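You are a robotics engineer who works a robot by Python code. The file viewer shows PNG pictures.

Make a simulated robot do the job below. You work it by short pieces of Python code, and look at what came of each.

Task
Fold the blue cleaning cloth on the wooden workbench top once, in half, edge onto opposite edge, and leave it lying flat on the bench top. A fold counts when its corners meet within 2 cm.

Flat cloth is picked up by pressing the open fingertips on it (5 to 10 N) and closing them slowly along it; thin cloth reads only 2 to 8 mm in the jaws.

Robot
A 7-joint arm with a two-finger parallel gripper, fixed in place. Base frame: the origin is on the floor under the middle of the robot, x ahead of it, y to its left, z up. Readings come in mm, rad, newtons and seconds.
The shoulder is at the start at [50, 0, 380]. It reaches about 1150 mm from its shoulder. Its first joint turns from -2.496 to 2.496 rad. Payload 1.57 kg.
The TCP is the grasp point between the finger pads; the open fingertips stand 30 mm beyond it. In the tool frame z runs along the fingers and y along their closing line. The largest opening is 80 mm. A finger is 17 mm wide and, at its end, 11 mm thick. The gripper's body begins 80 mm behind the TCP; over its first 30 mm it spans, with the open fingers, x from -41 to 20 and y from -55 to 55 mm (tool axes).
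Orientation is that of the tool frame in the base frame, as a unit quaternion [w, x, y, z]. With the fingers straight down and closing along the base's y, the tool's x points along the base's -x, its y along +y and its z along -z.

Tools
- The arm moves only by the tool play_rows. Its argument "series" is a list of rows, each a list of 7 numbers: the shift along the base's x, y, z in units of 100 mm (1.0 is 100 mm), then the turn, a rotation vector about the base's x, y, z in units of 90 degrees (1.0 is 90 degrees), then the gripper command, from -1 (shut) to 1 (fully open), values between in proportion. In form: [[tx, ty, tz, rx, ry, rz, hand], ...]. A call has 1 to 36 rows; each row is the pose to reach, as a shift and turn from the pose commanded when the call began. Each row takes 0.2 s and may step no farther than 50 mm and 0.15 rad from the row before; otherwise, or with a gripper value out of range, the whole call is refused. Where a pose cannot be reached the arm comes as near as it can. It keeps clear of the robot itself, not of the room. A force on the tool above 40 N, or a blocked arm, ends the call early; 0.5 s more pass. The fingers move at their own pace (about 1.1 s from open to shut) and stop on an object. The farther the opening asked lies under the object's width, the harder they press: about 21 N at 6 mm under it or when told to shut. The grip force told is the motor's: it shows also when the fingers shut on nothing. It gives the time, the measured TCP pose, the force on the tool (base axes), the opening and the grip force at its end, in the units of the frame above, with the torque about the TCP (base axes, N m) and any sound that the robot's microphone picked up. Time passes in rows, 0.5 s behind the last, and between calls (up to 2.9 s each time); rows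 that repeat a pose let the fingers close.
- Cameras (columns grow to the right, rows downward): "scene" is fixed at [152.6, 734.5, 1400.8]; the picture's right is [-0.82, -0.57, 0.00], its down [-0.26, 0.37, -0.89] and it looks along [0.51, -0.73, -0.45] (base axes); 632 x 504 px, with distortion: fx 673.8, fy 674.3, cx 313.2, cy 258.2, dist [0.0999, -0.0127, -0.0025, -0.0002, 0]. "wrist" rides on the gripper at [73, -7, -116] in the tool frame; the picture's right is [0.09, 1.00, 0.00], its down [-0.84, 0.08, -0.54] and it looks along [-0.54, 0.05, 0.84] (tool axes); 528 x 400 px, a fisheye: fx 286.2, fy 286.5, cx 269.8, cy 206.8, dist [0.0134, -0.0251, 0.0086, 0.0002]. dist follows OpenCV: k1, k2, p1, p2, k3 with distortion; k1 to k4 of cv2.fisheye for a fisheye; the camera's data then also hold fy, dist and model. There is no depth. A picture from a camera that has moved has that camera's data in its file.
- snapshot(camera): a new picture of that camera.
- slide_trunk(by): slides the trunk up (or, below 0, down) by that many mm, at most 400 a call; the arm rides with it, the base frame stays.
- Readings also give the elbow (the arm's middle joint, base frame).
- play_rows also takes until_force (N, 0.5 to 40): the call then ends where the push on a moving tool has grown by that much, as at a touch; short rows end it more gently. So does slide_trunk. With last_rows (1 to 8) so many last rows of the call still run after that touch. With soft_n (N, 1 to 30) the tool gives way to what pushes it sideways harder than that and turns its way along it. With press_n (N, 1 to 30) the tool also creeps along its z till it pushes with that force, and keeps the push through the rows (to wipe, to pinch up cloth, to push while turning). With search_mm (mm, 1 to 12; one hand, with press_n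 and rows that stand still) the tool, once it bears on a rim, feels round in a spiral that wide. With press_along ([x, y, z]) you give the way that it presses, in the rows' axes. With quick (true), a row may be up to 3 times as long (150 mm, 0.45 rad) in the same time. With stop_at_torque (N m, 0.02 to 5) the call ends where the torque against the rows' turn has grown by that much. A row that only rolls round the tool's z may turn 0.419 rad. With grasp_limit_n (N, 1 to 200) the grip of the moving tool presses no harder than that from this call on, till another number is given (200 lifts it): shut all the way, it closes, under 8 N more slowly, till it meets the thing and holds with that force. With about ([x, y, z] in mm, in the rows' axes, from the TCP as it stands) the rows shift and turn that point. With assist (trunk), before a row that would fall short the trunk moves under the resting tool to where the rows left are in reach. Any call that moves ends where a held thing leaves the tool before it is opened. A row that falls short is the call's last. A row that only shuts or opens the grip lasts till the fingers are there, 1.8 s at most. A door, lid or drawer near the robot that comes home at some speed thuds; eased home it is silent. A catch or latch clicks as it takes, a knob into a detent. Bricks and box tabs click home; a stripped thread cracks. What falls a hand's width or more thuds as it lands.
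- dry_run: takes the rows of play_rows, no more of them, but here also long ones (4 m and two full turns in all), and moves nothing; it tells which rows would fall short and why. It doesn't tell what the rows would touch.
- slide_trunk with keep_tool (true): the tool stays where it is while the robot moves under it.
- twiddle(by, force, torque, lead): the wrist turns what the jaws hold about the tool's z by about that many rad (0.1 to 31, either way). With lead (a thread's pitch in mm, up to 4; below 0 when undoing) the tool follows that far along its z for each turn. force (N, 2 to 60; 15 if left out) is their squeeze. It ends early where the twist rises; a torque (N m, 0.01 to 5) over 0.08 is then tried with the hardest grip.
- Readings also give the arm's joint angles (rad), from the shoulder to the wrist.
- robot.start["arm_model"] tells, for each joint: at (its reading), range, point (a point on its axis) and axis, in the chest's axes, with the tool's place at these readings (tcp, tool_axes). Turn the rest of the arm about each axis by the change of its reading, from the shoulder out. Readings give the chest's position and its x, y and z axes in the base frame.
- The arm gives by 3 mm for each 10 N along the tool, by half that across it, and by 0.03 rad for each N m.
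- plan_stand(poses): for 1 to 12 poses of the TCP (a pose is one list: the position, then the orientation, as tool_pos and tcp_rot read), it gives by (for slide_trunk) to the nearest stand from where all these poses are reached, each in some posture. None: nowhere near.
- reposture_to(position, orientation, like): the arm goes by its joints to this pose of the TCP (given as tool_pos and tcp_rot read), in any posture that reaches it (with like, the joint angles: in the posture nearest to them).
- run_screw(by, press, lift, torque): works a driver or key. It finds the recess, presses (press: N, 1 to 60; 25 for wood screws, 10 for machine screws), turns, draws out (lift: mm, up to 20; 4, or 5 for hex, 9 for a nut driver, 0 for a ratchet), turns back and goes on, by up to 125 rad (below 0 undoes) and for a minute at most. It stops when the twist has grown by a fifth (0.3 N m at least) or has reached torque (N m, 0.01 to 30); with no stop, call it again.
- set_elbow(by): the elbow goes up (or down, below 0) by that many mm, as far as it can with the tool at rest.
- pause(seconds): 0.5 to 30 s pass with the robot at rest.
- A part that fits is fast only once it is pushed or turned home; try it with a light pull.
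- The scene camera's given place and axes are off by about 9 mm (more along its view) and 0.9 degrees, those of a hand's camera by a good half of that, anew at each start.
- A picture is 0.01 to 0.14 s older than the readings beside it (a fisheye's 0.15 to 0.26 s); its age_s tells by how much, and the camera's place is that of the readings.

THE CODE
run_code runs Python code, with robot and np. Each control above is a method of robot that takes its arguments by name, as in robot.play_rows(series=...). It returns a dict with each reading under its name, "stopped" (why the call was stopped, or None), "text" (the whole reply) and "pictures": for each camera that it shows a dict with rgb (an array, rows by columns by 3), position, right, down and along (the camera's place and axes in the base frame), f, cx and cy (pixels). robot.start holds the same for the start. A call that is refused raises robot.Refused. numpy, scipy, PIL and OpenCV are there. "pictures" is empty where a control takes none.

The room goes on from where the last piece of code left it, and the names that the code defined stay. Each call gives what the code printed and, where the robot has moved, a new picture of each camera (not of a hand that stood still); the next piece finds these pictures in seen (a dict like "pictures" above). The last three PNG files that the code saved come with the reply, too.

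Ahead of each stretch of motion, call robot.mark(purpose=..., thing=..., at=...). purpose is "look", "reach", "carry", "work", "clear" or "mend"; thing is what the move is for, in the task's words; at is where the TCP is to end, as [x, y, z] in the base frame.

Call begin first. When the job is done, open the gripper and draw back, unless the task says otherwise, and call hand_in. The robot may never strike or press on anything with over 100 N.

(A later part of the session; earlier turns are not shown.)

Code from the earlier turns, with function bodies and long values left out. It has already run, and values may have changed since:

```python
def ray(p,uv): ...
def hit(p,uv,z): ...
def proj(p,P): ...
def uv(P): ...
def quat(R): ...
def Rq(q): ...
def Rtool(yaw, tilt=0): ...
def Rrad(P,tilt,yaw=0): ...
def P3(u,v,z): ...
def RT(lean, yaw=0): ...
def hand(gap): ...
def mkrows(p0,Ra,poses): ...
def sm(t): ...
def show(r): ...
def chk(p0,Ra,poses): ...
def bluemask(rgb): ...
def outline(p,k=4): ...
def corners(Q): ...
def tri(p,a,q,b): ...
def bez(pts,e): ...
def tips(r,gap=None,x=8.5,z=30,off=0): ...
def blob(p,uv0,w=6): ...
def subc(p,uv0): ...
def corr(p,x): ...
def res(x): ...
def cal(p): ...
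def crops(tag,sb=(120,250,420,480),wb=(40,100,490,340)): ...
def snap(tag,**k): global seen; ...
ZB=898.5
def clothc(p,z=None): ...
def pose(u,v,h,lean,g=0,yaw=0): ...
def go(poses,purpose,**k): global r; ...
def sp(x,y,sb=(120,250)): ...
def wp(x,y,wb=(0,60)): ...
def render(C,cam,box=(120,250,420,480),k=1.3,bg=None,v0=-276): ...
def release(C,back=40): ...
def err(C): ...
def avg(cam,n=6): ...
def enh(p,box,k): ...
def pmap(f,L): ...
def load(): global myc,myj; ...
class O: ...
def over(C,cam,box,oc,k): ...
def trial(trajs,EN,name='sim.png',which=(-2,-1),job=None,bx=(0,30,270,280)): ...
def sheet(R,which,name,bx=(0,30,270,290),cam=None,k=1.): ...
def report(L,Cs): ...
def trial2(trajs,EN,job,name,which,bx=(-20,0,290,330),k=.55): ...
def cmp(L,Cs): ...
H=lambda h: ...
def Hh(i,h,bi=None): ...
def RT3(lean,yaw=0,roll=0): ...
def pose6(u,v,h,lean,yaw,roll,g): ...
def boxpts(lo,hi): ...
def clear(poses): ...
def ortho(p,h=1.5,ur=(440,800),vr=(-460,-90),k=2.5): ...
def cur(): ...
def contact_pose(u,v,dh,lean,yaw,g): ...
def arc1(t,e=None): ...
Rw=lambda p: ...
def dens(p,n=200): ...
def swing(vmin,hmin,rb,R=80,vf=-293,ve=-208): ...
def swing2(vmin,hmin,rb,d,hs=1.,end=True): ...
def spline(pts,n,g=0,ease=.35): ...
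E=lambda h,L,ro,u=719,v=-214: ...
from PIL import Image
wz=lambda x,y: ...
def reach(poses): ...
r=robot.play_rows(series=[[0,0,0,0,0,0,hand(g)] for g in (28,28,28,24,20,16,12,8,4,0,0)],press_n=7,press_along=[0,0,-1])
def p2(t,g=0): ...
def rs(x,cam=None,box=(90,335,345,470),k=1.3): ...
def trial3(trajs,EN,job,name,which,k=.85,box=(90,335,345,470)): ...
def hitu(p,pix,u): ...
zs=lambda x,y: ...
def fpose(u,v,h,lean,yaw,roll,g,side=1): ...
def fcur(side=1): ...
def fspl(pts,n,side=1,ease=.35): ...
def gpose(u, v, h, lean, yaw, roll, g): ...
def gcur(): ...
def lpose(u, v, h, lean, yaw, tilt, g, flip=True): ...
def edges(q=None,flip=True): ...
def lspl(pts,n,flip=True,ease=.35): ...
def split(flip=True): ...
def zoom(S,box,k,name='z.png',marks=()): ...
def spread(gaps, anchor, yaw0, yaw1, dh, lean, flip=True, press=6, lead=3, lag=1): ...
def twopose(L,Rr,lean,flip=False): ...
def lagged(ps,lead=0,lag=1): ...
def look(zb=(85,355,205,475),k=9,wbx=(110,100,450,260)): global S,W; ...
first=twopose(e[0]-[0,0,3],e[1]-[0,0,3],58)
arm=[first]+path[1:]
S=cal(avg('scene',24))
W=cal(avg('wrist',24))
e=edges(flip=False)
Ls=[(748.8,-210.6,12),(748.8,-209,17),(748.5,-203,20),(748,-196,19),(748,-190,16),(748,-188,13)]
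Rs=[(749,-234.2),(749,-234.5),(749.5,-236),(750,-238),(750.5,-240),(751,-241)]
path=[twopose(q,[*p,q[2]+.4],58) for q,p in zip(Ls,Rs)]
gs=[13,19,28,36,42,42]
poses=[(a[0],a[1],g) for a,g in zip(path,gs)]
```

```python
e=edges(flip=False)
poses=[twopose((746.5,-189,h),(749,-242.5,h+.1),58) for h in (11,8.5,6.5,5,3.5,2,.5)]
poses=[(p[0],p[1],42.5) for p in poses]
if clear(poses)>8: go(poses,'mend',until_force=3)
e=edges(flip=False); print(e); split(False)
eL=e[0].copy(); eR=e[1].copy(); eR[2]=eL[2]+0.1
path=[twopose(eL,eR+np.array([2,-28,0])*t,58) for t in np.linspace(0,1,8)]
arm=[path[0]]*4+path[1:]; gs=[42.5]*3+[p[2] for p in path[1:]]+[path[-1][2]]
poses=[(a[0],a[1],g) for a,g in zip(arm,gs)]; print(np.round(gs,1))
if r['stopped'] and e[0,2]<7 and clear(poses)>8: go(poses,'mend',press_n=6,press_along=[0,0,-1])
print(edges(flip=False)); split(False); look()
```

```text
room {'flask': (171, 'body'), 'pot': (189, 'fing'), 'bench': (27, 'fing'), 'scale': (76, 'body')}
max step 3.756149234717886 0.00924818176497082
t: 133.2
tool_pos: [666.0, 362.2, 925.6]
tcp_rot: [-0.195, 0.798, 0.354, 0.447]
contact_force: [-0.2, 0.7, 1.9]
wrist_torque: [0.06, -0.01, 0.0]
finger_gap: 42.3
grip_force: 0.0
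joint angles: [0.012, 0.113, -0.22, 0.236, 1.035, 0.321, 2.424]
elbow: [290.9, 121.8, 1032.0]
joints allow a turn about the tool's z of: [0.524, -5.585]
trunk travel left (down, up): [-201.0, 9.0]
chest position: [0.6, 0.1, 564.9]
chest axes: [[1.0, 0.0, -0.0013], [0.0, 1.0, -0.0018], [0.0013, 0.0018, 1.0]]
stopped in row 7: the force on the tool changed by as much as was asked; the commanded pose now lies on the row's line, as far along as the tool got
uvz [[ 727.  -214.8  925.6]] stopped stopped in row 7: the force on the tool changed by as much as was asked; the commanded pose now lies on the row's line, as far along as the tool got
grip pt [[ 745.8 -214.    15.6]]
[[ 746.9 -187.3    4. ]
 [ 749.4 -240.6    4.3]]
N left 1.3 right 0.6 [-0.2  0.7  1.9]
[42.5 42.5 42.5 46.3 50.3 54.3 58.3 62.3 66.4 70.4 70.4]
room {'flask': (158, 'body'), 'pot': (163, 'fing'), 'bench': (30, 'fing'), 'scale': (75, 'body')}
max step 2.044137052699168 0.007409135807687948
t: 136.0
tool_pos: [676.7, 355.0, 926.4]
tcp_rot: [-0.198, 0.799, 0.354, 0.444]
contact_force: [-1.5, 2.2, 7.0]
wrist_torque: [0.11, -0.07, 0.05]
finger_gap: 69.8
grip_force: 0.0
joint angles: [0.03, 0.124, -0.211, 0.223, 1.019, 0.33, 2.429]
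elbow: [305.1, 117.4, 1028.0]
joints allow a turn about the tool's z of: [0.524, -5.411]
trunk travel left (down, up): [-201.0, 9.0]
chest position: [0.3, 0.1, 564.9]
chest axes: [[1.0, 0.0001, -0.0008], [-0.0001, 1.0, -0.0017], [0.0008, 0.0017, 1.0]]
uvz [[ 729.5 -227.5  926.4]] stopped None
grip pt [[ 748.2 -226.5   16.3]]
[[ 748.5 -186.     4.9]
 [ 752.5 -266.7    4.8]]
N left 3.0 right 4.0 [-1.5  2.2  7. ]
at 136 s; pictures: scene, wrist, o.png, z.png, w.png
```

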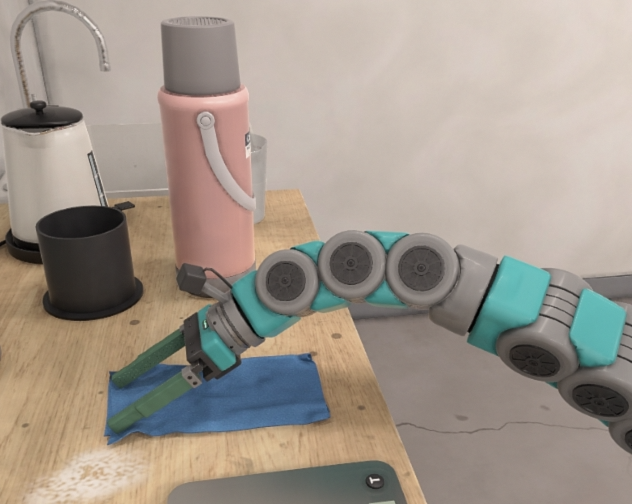

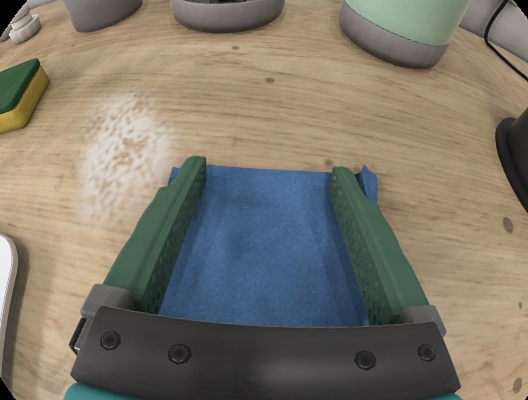

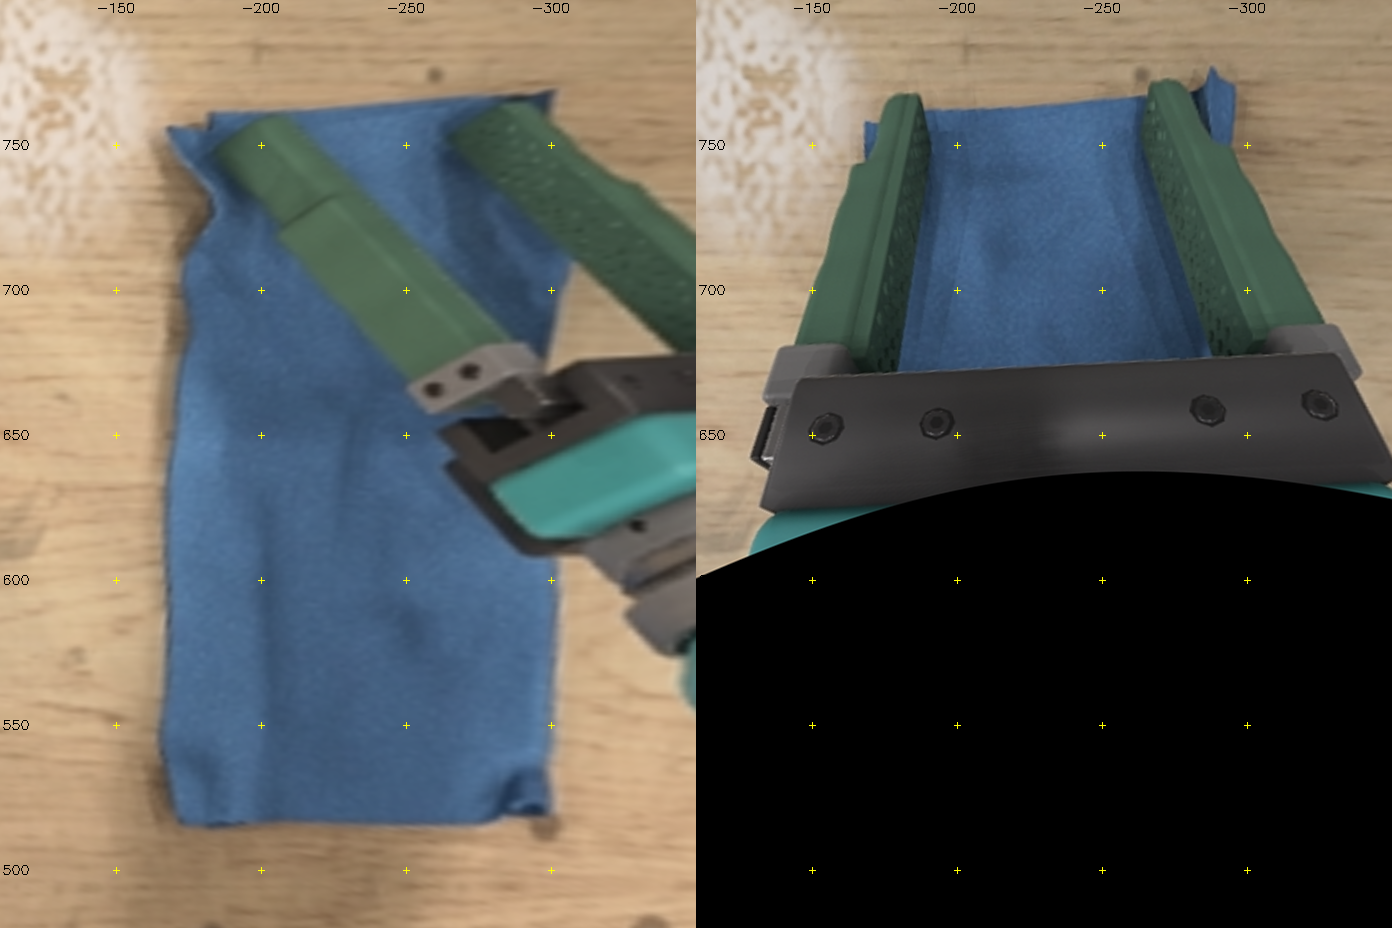

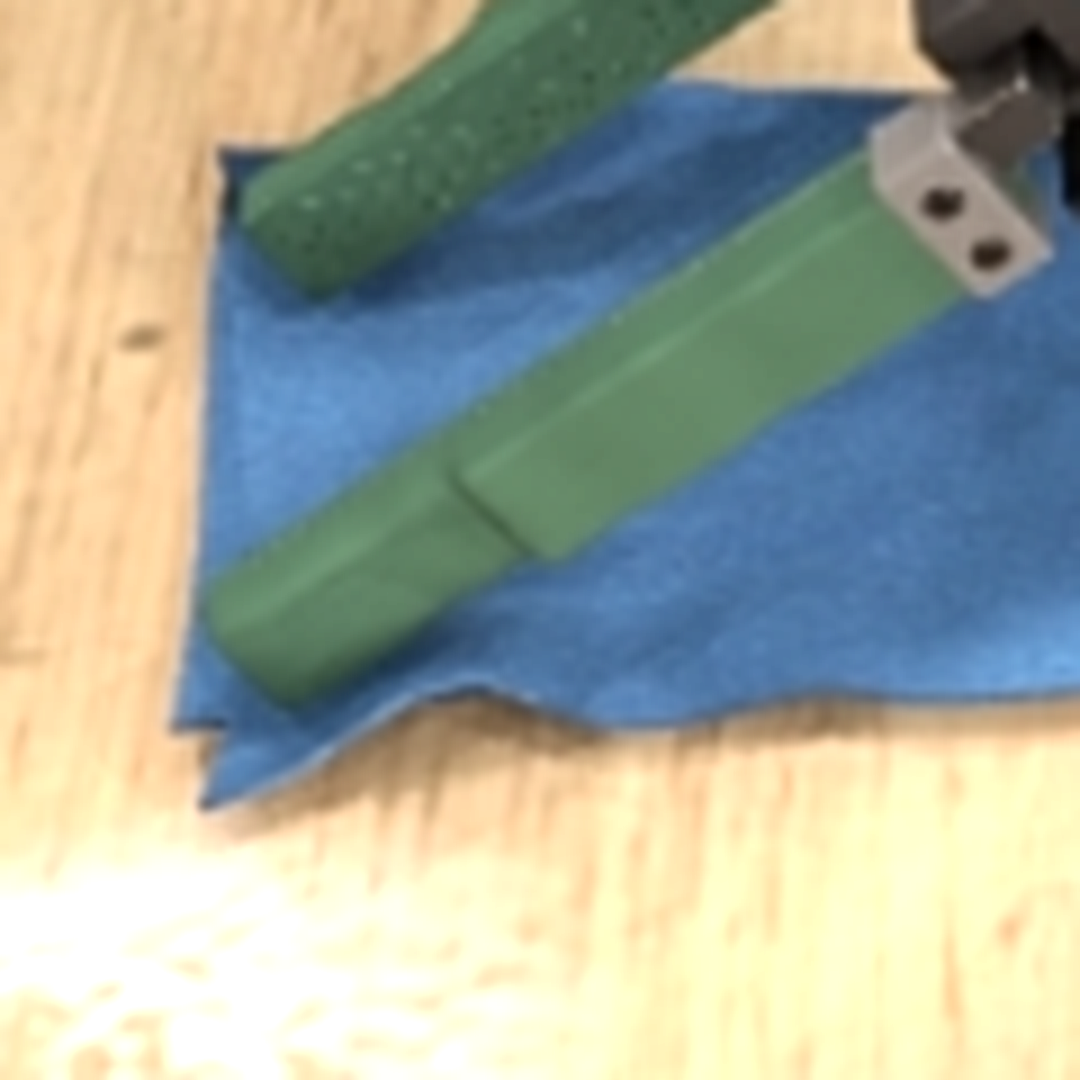

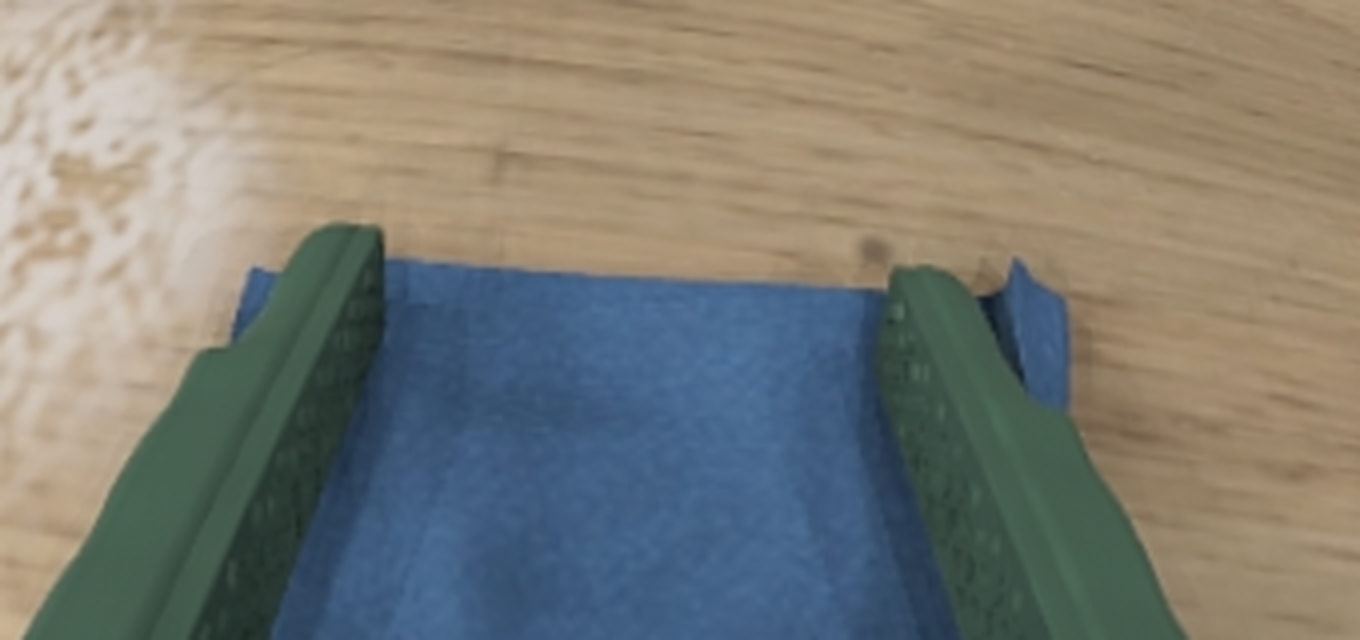

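```python
e=edges(flip=False)
poses=[twopose(e[0]+[-b,0,d],e[1]+[-b,0,d],58) for b,d in ((0,4),(0,10),(2,18),(6,26),(11,31),(14,33))]
poses=[(p[0],p[1],70.4) for p in poses]
if clear(poses)>8: go(poses,'clear')
print(edges(flip=False)); look()
```

```text
room {'flask': (159, 'body'), 'pot': (164, 'fing'), 'bench': (35, 'fing'), 'scale': (88, 'body')}
max step 8.944271909999173 0.00303037211280199
t: 137.5
tool_pos: [667.0, 343.3, 955.9]
tcp_rot: [-0.197, 0.801, 0.355, 0.441]
contact_force: [-0.2, 0.3, 0.0]
wrist_torque: [0.01, -0.01, -0.02]
finger_gap: 70.4
grip_force: 0.1
joint angles: [0.061, 0.12, -0.204, 0.199, 0.979, 0.36, 2.501]
elbow: [298.3, 105.7, 1042.1]
joints allow a turn about the tool's z of: [0.349, -5.411]
trunk travel left (down, up): [-201.0, 9.0]
chest position: [0.6, 0.1, 564.9]
chest axes: [[1.0, 0.0, -0.0015], [0.0, 1.0, -0.0018], [0.0015, 0.0018, 1.0]]
uvz [[ 714.4 -228.9  955.9]] stopped None
grip pt [[ 733.  -227.9   45.7]]
[[ 733.1 -187.1   34.3]
 [ 737.2 -268.4   34.1]]
at 138 s; pictures: scene, wrist, o.png, z.png, w.png
```

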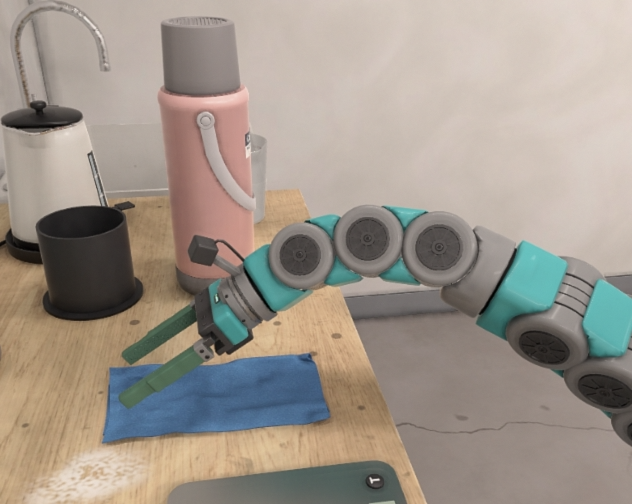

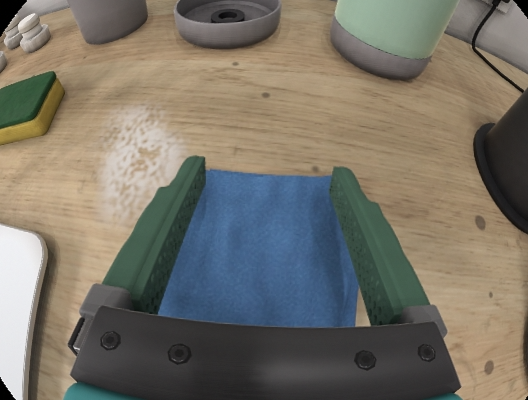

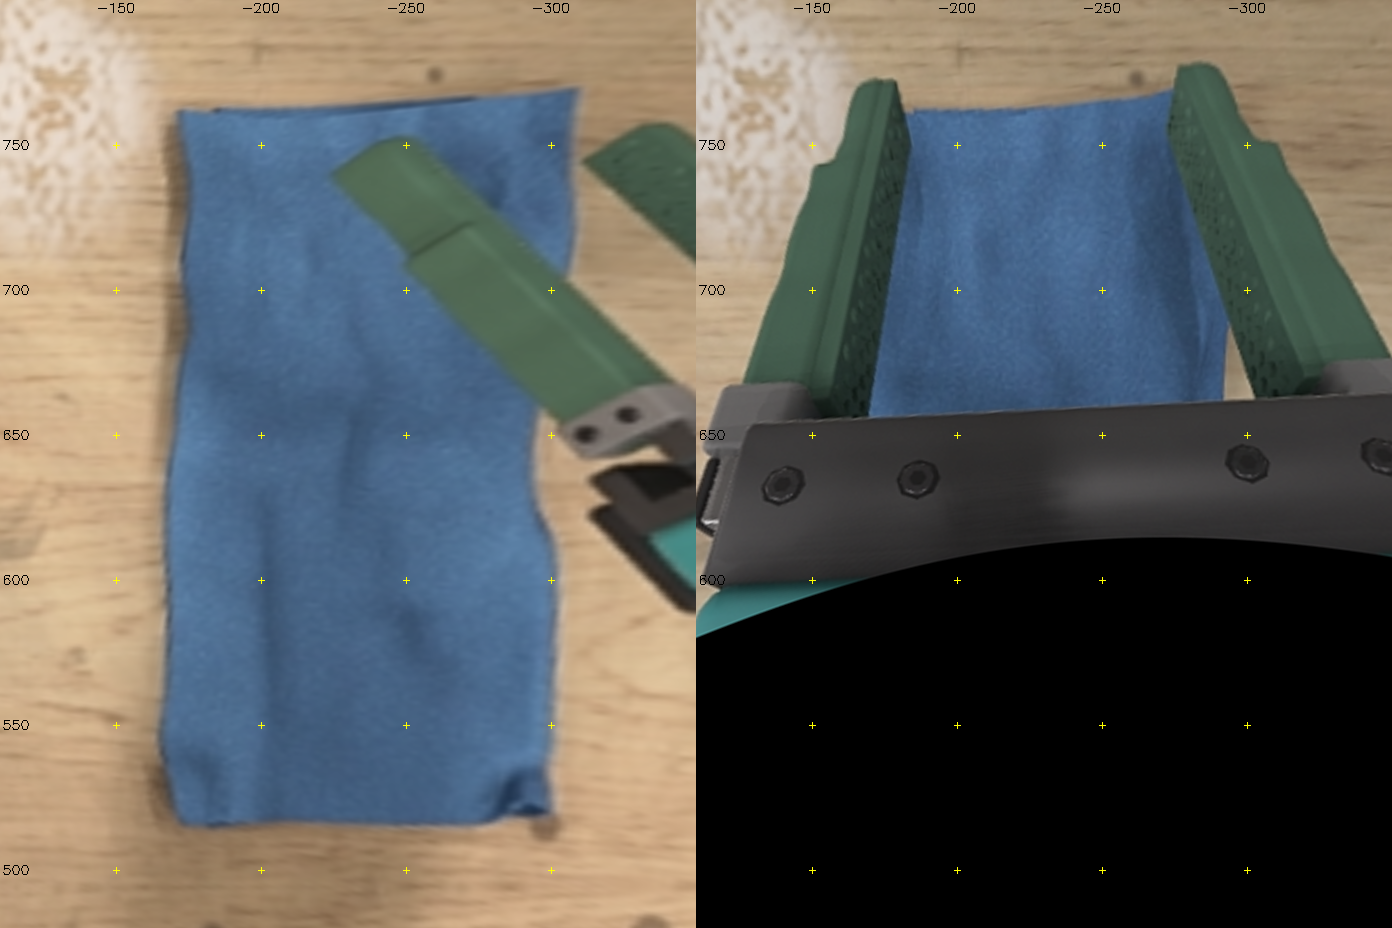

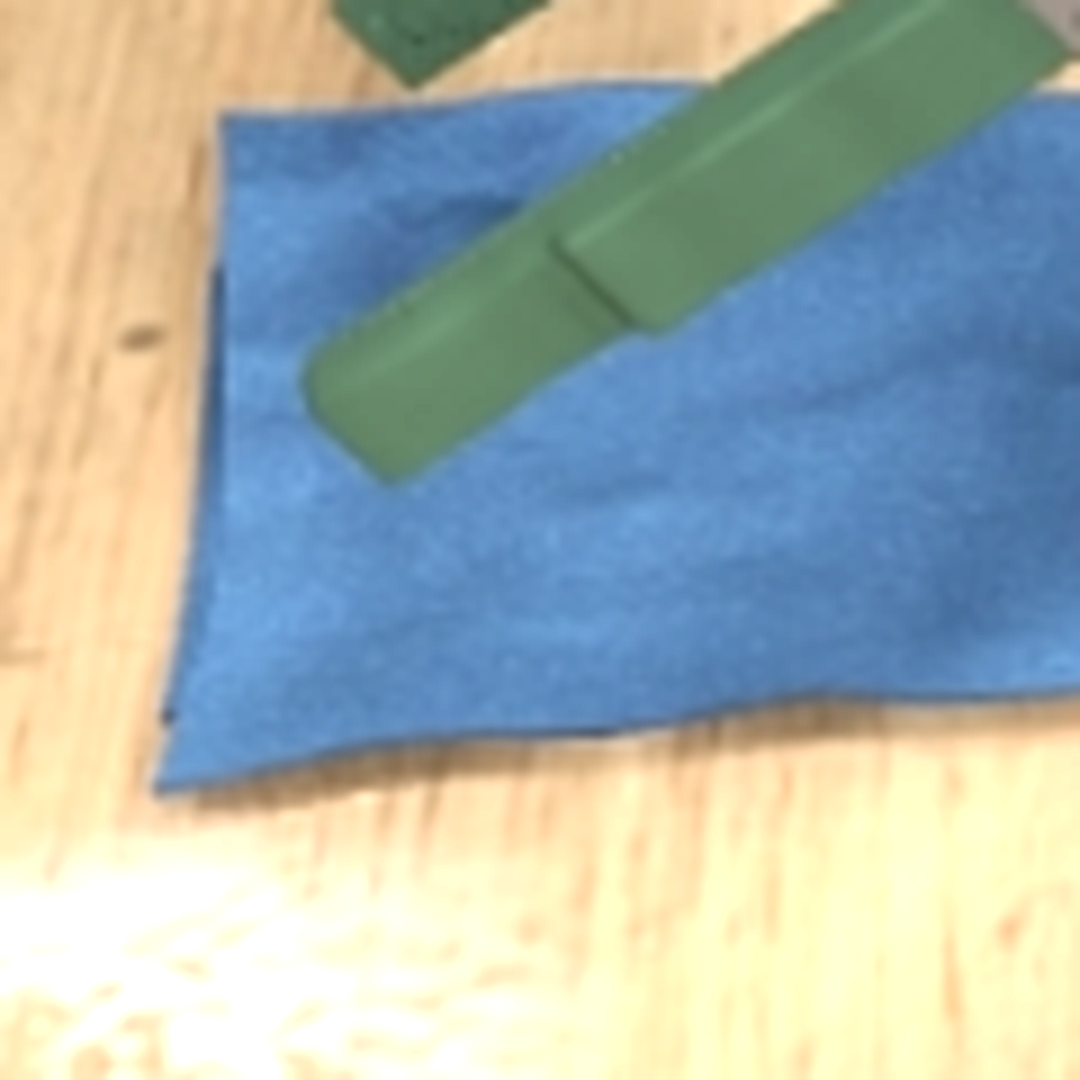

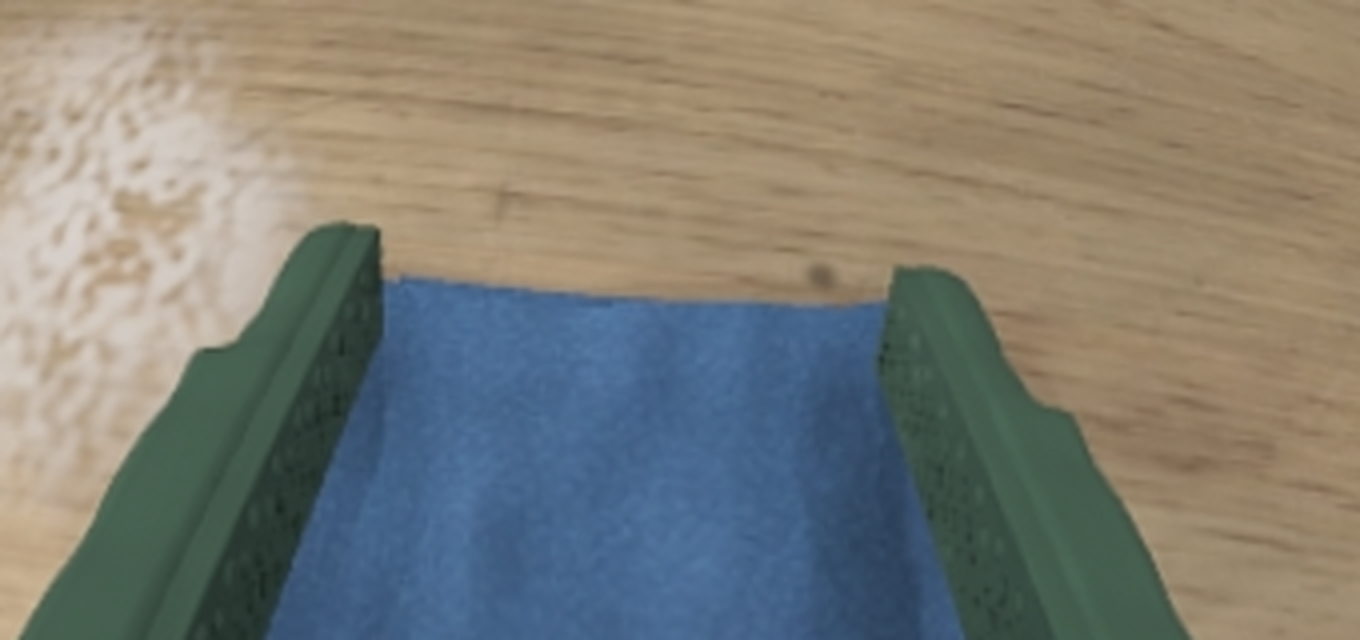

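```python
c=cur()
poses=spline([(*c,58,3,0),(700,-226,60,59,3,0),(655,-223,70,60,3,0)],8,g=80)
if clear(poses)>8: go(poses,'clear')
look(wbx=(150,60,400,300)); S_q,W_q=S,W
```

```text
room {'flask': (159, 'body'), 'pot': (168, 'fing'), 'bench': (64, 'fing'), 'scale': (81, 'fing')}
max step 11.922799849416455 0.00934459832420607
t: 139.6
tool_pos: [609.1, 291.5, 981.1]
tcp_rot: [-0.204, 0.789, 0.356, 0.457]
contact_force: [-0.8, -0.7, -0.4]
wrist_torque: [0.02, -0.03, 0.0]
finger_gap: 80.2
grip_force: 0.1
joint angles: [0.01, 0.049, -0.136, 0.284, 1.011, 0.354, 2.304]
elbow: [227.6, 75.8, 1071.8]
joints allow a turn about the tool's z of: [0.698, -5.76]
trunk travel left (down, up): [-201.0, 9.0]
chest position: [0.4, 0.0, 564.9]
chest axes: [[1.0, 0.0, -0.0011], [0.0, 1.0, -0.0017], [0.0011, 0.0017, 1.0]]
uvz [[ 636.8 -224.6  981.1]] stopped None
grip pt [[ 655.9 -223.5   71.6]]
at 140 s; pictures: scene, wrist, o.png, z.png, w.png
```

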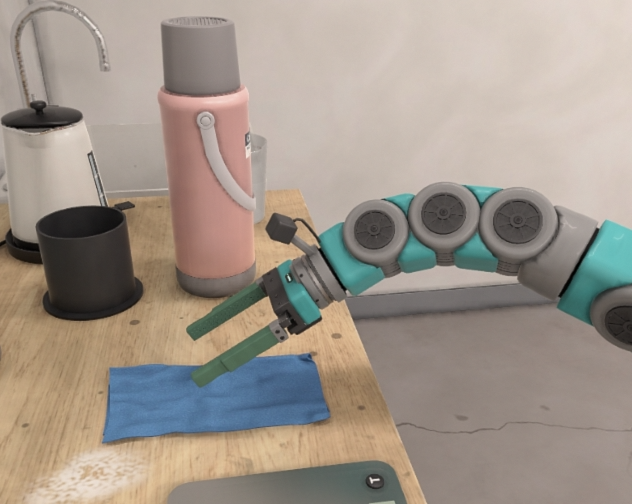

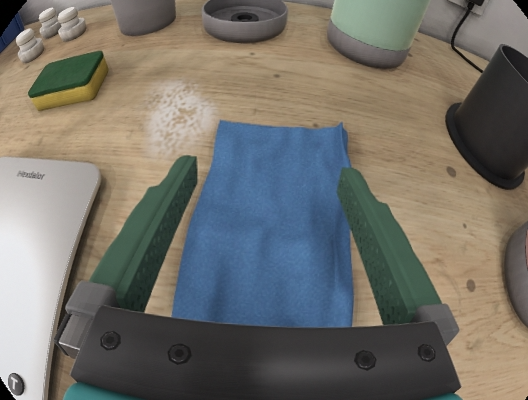

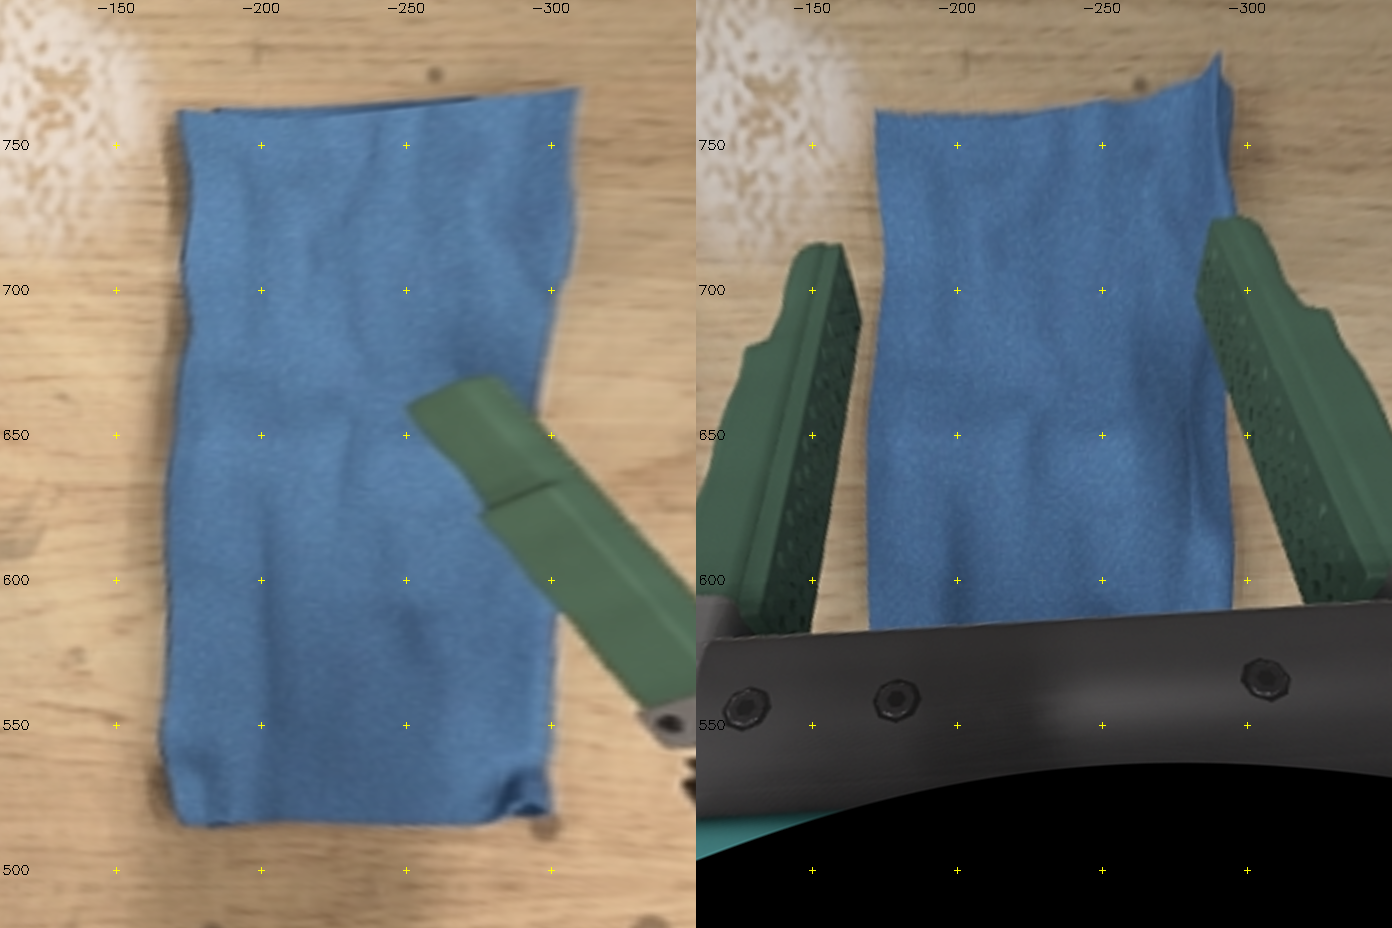

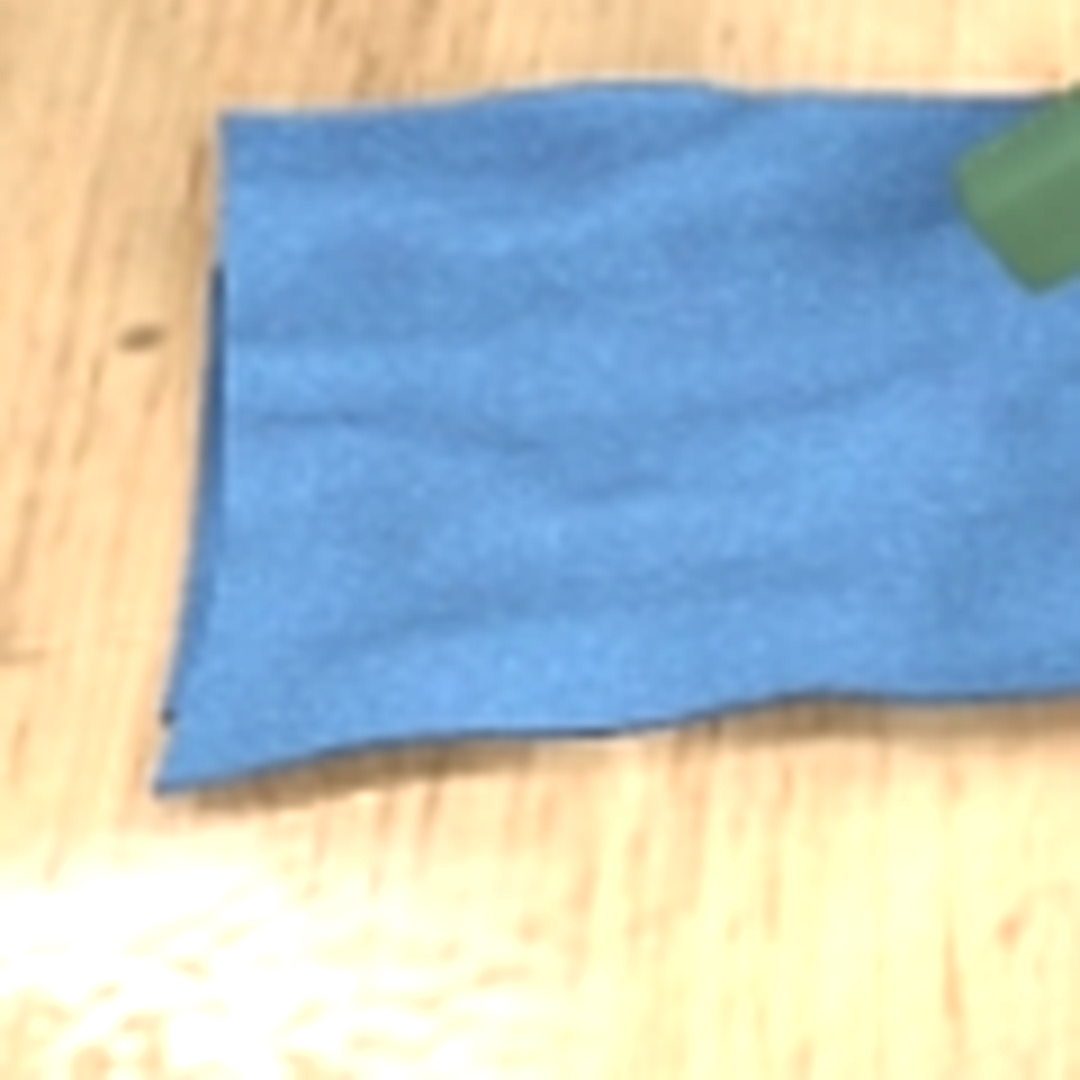

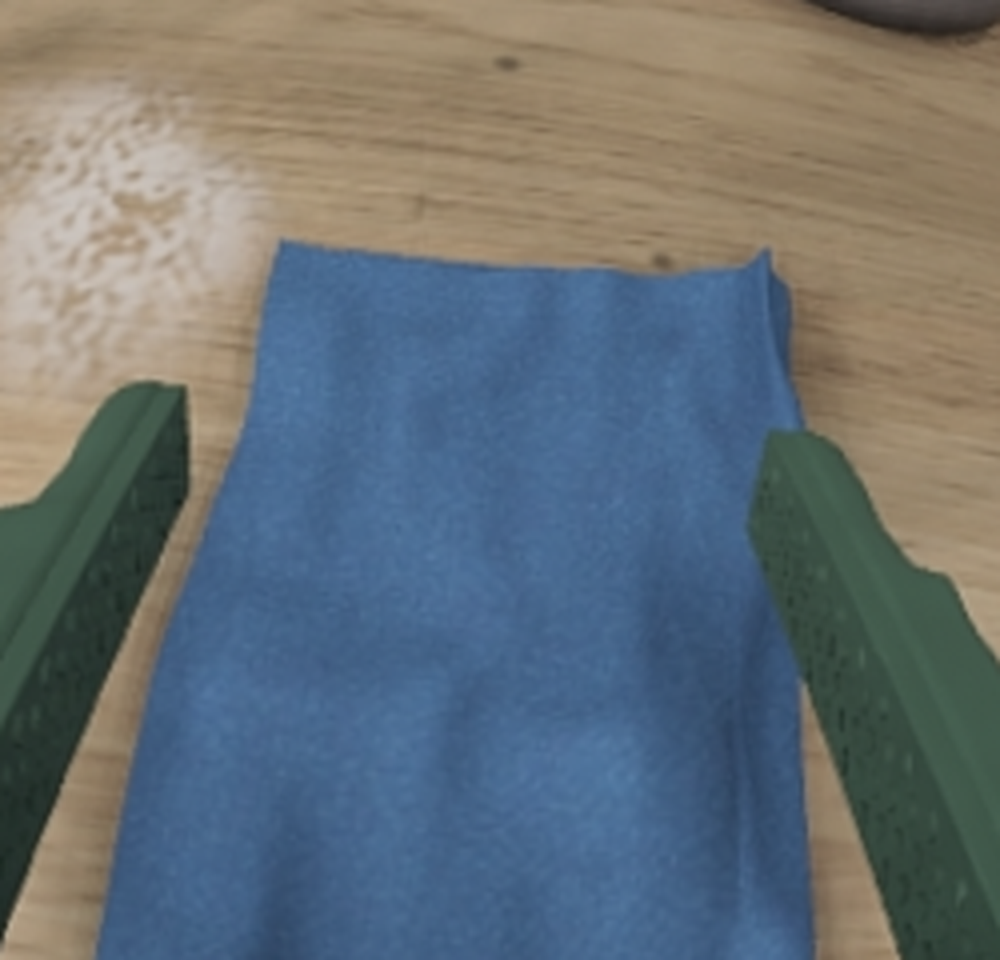

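```python
S=cal(avg('scene',30)); W=cal(avg('wrist',16)); S_q,W_q=S,W
z9=lambda x,y:(85+(x+.5)/9-.5,355+(y+.5)/9-.5); w4=lambda x,y:(150+(x+.5)/4-.5,60+(y+.5)/4-.5)
print('far tip',tri(S,z9(152,796),W,w4(281,239))-[0,0,ZB]); print('FL',uv(hit(S,[z9(162,719)],ZB+1.5)))
print('ridge',tri(S,z9(220,114),W,w4(769,247))-[0,0,ZB])
zoom(S,(275,345,345,435),13)
Image.fromarray(enh(S,(95,345,345,450),5)).save('e2.png')
```

```text
far tip [[ 762.3 -171.6    0.9]
 [ 762.6 -171.7    1.1]]
FL [[ 762.7 -184.3  900. ]]
ridge [[ 765.2 -285.2   17.9]
 [ 765.1 -285.1   17.7]]
at 140 s; pictures: z.png, e2.png
```

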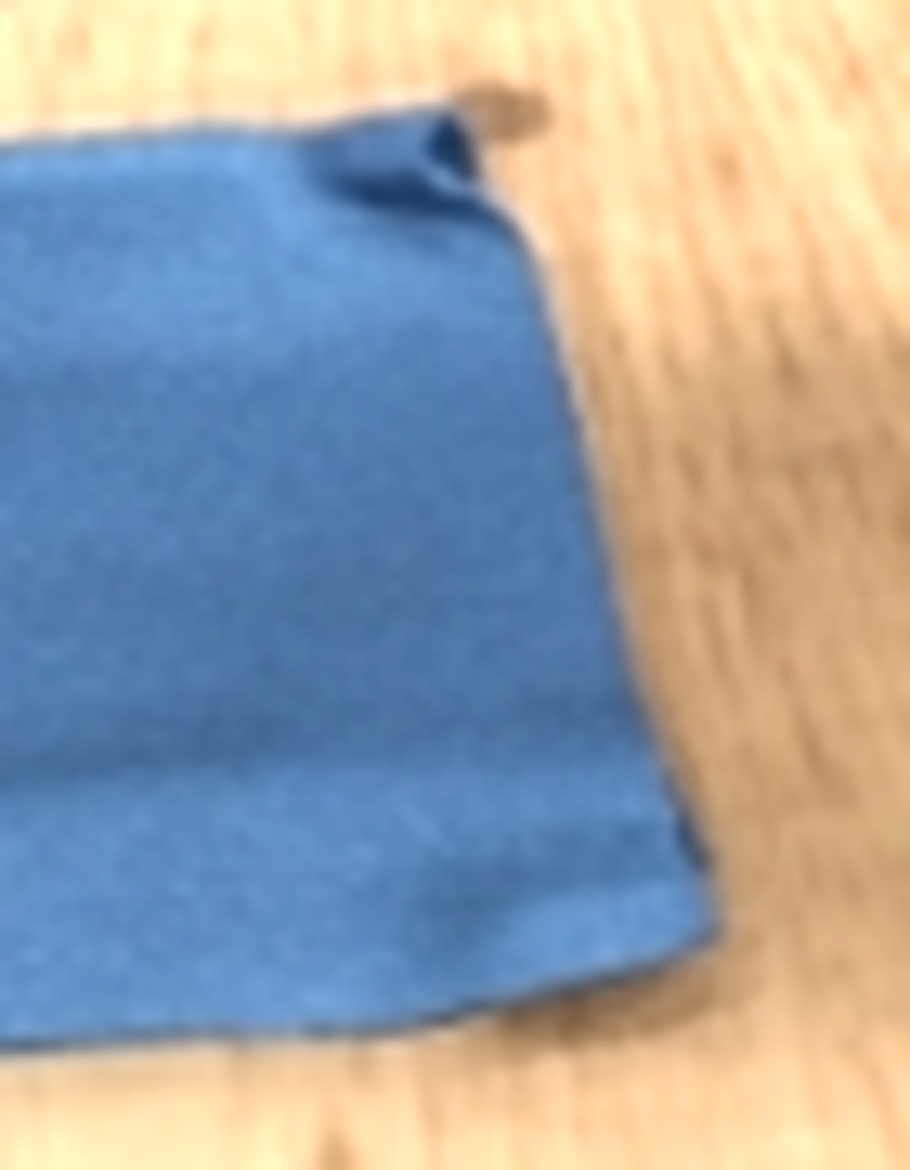

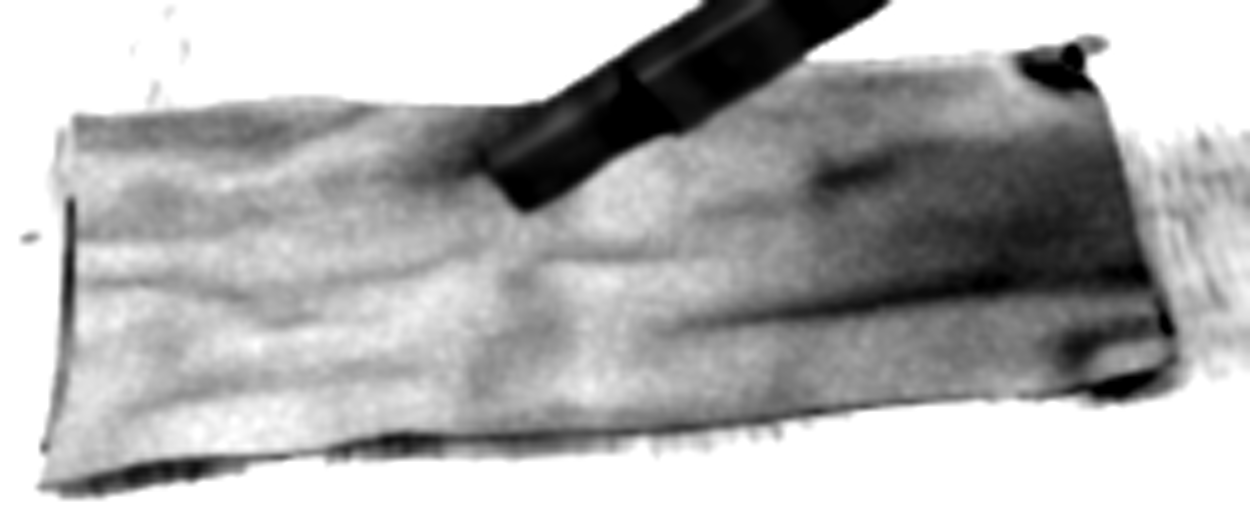

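```python
z13=lambda x,y:(275+(x+.5)/13-.5,345+(y+.5)/13-.5)
print('NL?',uv(hit(S,[z13(710,872)],ZB+1.5)))
for h in (2,6,10,14): print('tip',h,uv(hit(S,[z13(719,937)],ZB+h)))
Rn=Rq(r['tcp_rot']); pn=np.array(r['tool_pos'])
def vcam(pose):
    P,R,g=pose; M=R@Rn.T; c=dict(W); c['position']=P+M@(np.array(W['position'])-pn)
    for k in('right','down','along'): c[k]=M@np.array(W[k])
    return c
for q in [(480,-225,50,66),(470,-225,45,72),(465,-220,40,76),(490,-225,45,72)]:
    ps=pose6(*q,2,0,80); c=vcam(ps)
    print(q,uv(c['position'])[0]-[0,0,ZB],proj(c,np.array([P3(515,-182,ZB+1),P3(517,-163,ZB+10),P3(517,-295,ZB+10)])).round().ravel()); clear([ps])
```

```text
NL? [[ 514.9 -181.2  900. ]]
tip 2 [[ 515.7 -172.   900.5]]
tip 6 [[ 516.7 -167.3  904.5]]
tip 10 [[ 517.6 -162.5  908.5]]
tip 14 [[ 518.5 -157.8  912.5]]
(480, -225, 50, 66) [ 384.5 -222.7  167.7] [209. 178. 183. 166. 360. 184.]
room {'flask': (240, 'fing'), 'pot': (351, 'fing'), 'bench': (59, 'fing'), 'scale': (82, 'fing')}
(470, -225, 45, 72) [ 362.7 -223.1  152.1] [210. 172. 185. 160. 360. 178.]
room {'flask': (248, 'fing'), 'pot': (362, 'fing'), 'bench': (49, 'fing'), 'scale': (82, 'fing')}
(465, -220, 40, 76) [ 350.5 -218.4  139.4] [217. 170. 193. 157. 366. 174.]
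room {'flask': (256, 'fing'), 'pot': (370, 'fing'), 'bench': (41, 'fing'), 'scale': (77, 'fing')}
(490, -225, 45, 72) [ 382.7 -223.1  152.1] [205. 192. 178. 179. 364. 197.]
room {'flask': (236, 'fing'), 'pot': (345, 'fing'), 'bench': (49, 'fing'), 'scale': (82, 'fing')}
at 140 s; pictures: none, as the robot has not moved
```

```python
c=cur()
poses=spline([(*c,60,3,0),(570,-208,68,66,2.5,0),(500,-198,52,72,2,0),(470,-195,42,75,2,0)],14,g=80)
if clear(poses)>8: go(poses,'clear')
S=cal(avg('scene',24)); W=cal(avg('wrist',16)); S_r,W_r=S,W
zoom(W,(190,120,310,200),11,'w.png'); zoom(W,(180,30,440,220),5,'w2.png')
Image.fromarray(np.hstack([ortho(S,ur=(480,800),vr=(-350,-110),k=2.9),ortho(W,ur=(480,800),vr=(-350,-110),k=2.9)])).save('o.png')
```

```text
room {'flask': (170, 'fing'), 'pot': (220, 'fing'), 'bench': (44, 'fing'), 'scale': (52, 'fing')}
max step 16.258573743599207 0.022737132595712504
t: 143.4
tool_pos: [455.6, 177.6, 944.0]
tcp_rot: [-0.241, 0.728, 0.316, 0.559]
contact_force: [0.1, 0.5, -0.7]
wrist_torque: [-0.02, -0.01, -0.01]
finger_gap: 80.2
grip_force: 0.1
joint angles: [-0.026, -0.138, 0.19, 0.538, 0.942, 0.195, 1.733]
elbow: [59.8, -70.7, 1046.9]
joints allow a turn about the tool's z of: [1.396, -6.283]
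trunk travel left (down, up): [-201.0, 9.0]
chest position: [0.8, 0.4, 565.0]
chest axes: [[1.0, 0.0, 0.0001], [0.0, 1.0, -0.0008], [-0.0001, 0.0008, 1.0]]
uvz [[ 447.7 -196.6  944. ]] stopped None
grip pt [[ 469.  -195.9   39.8]]
at 143 s; pictures: scene, wrist, w.png, w2.png, o.png
```

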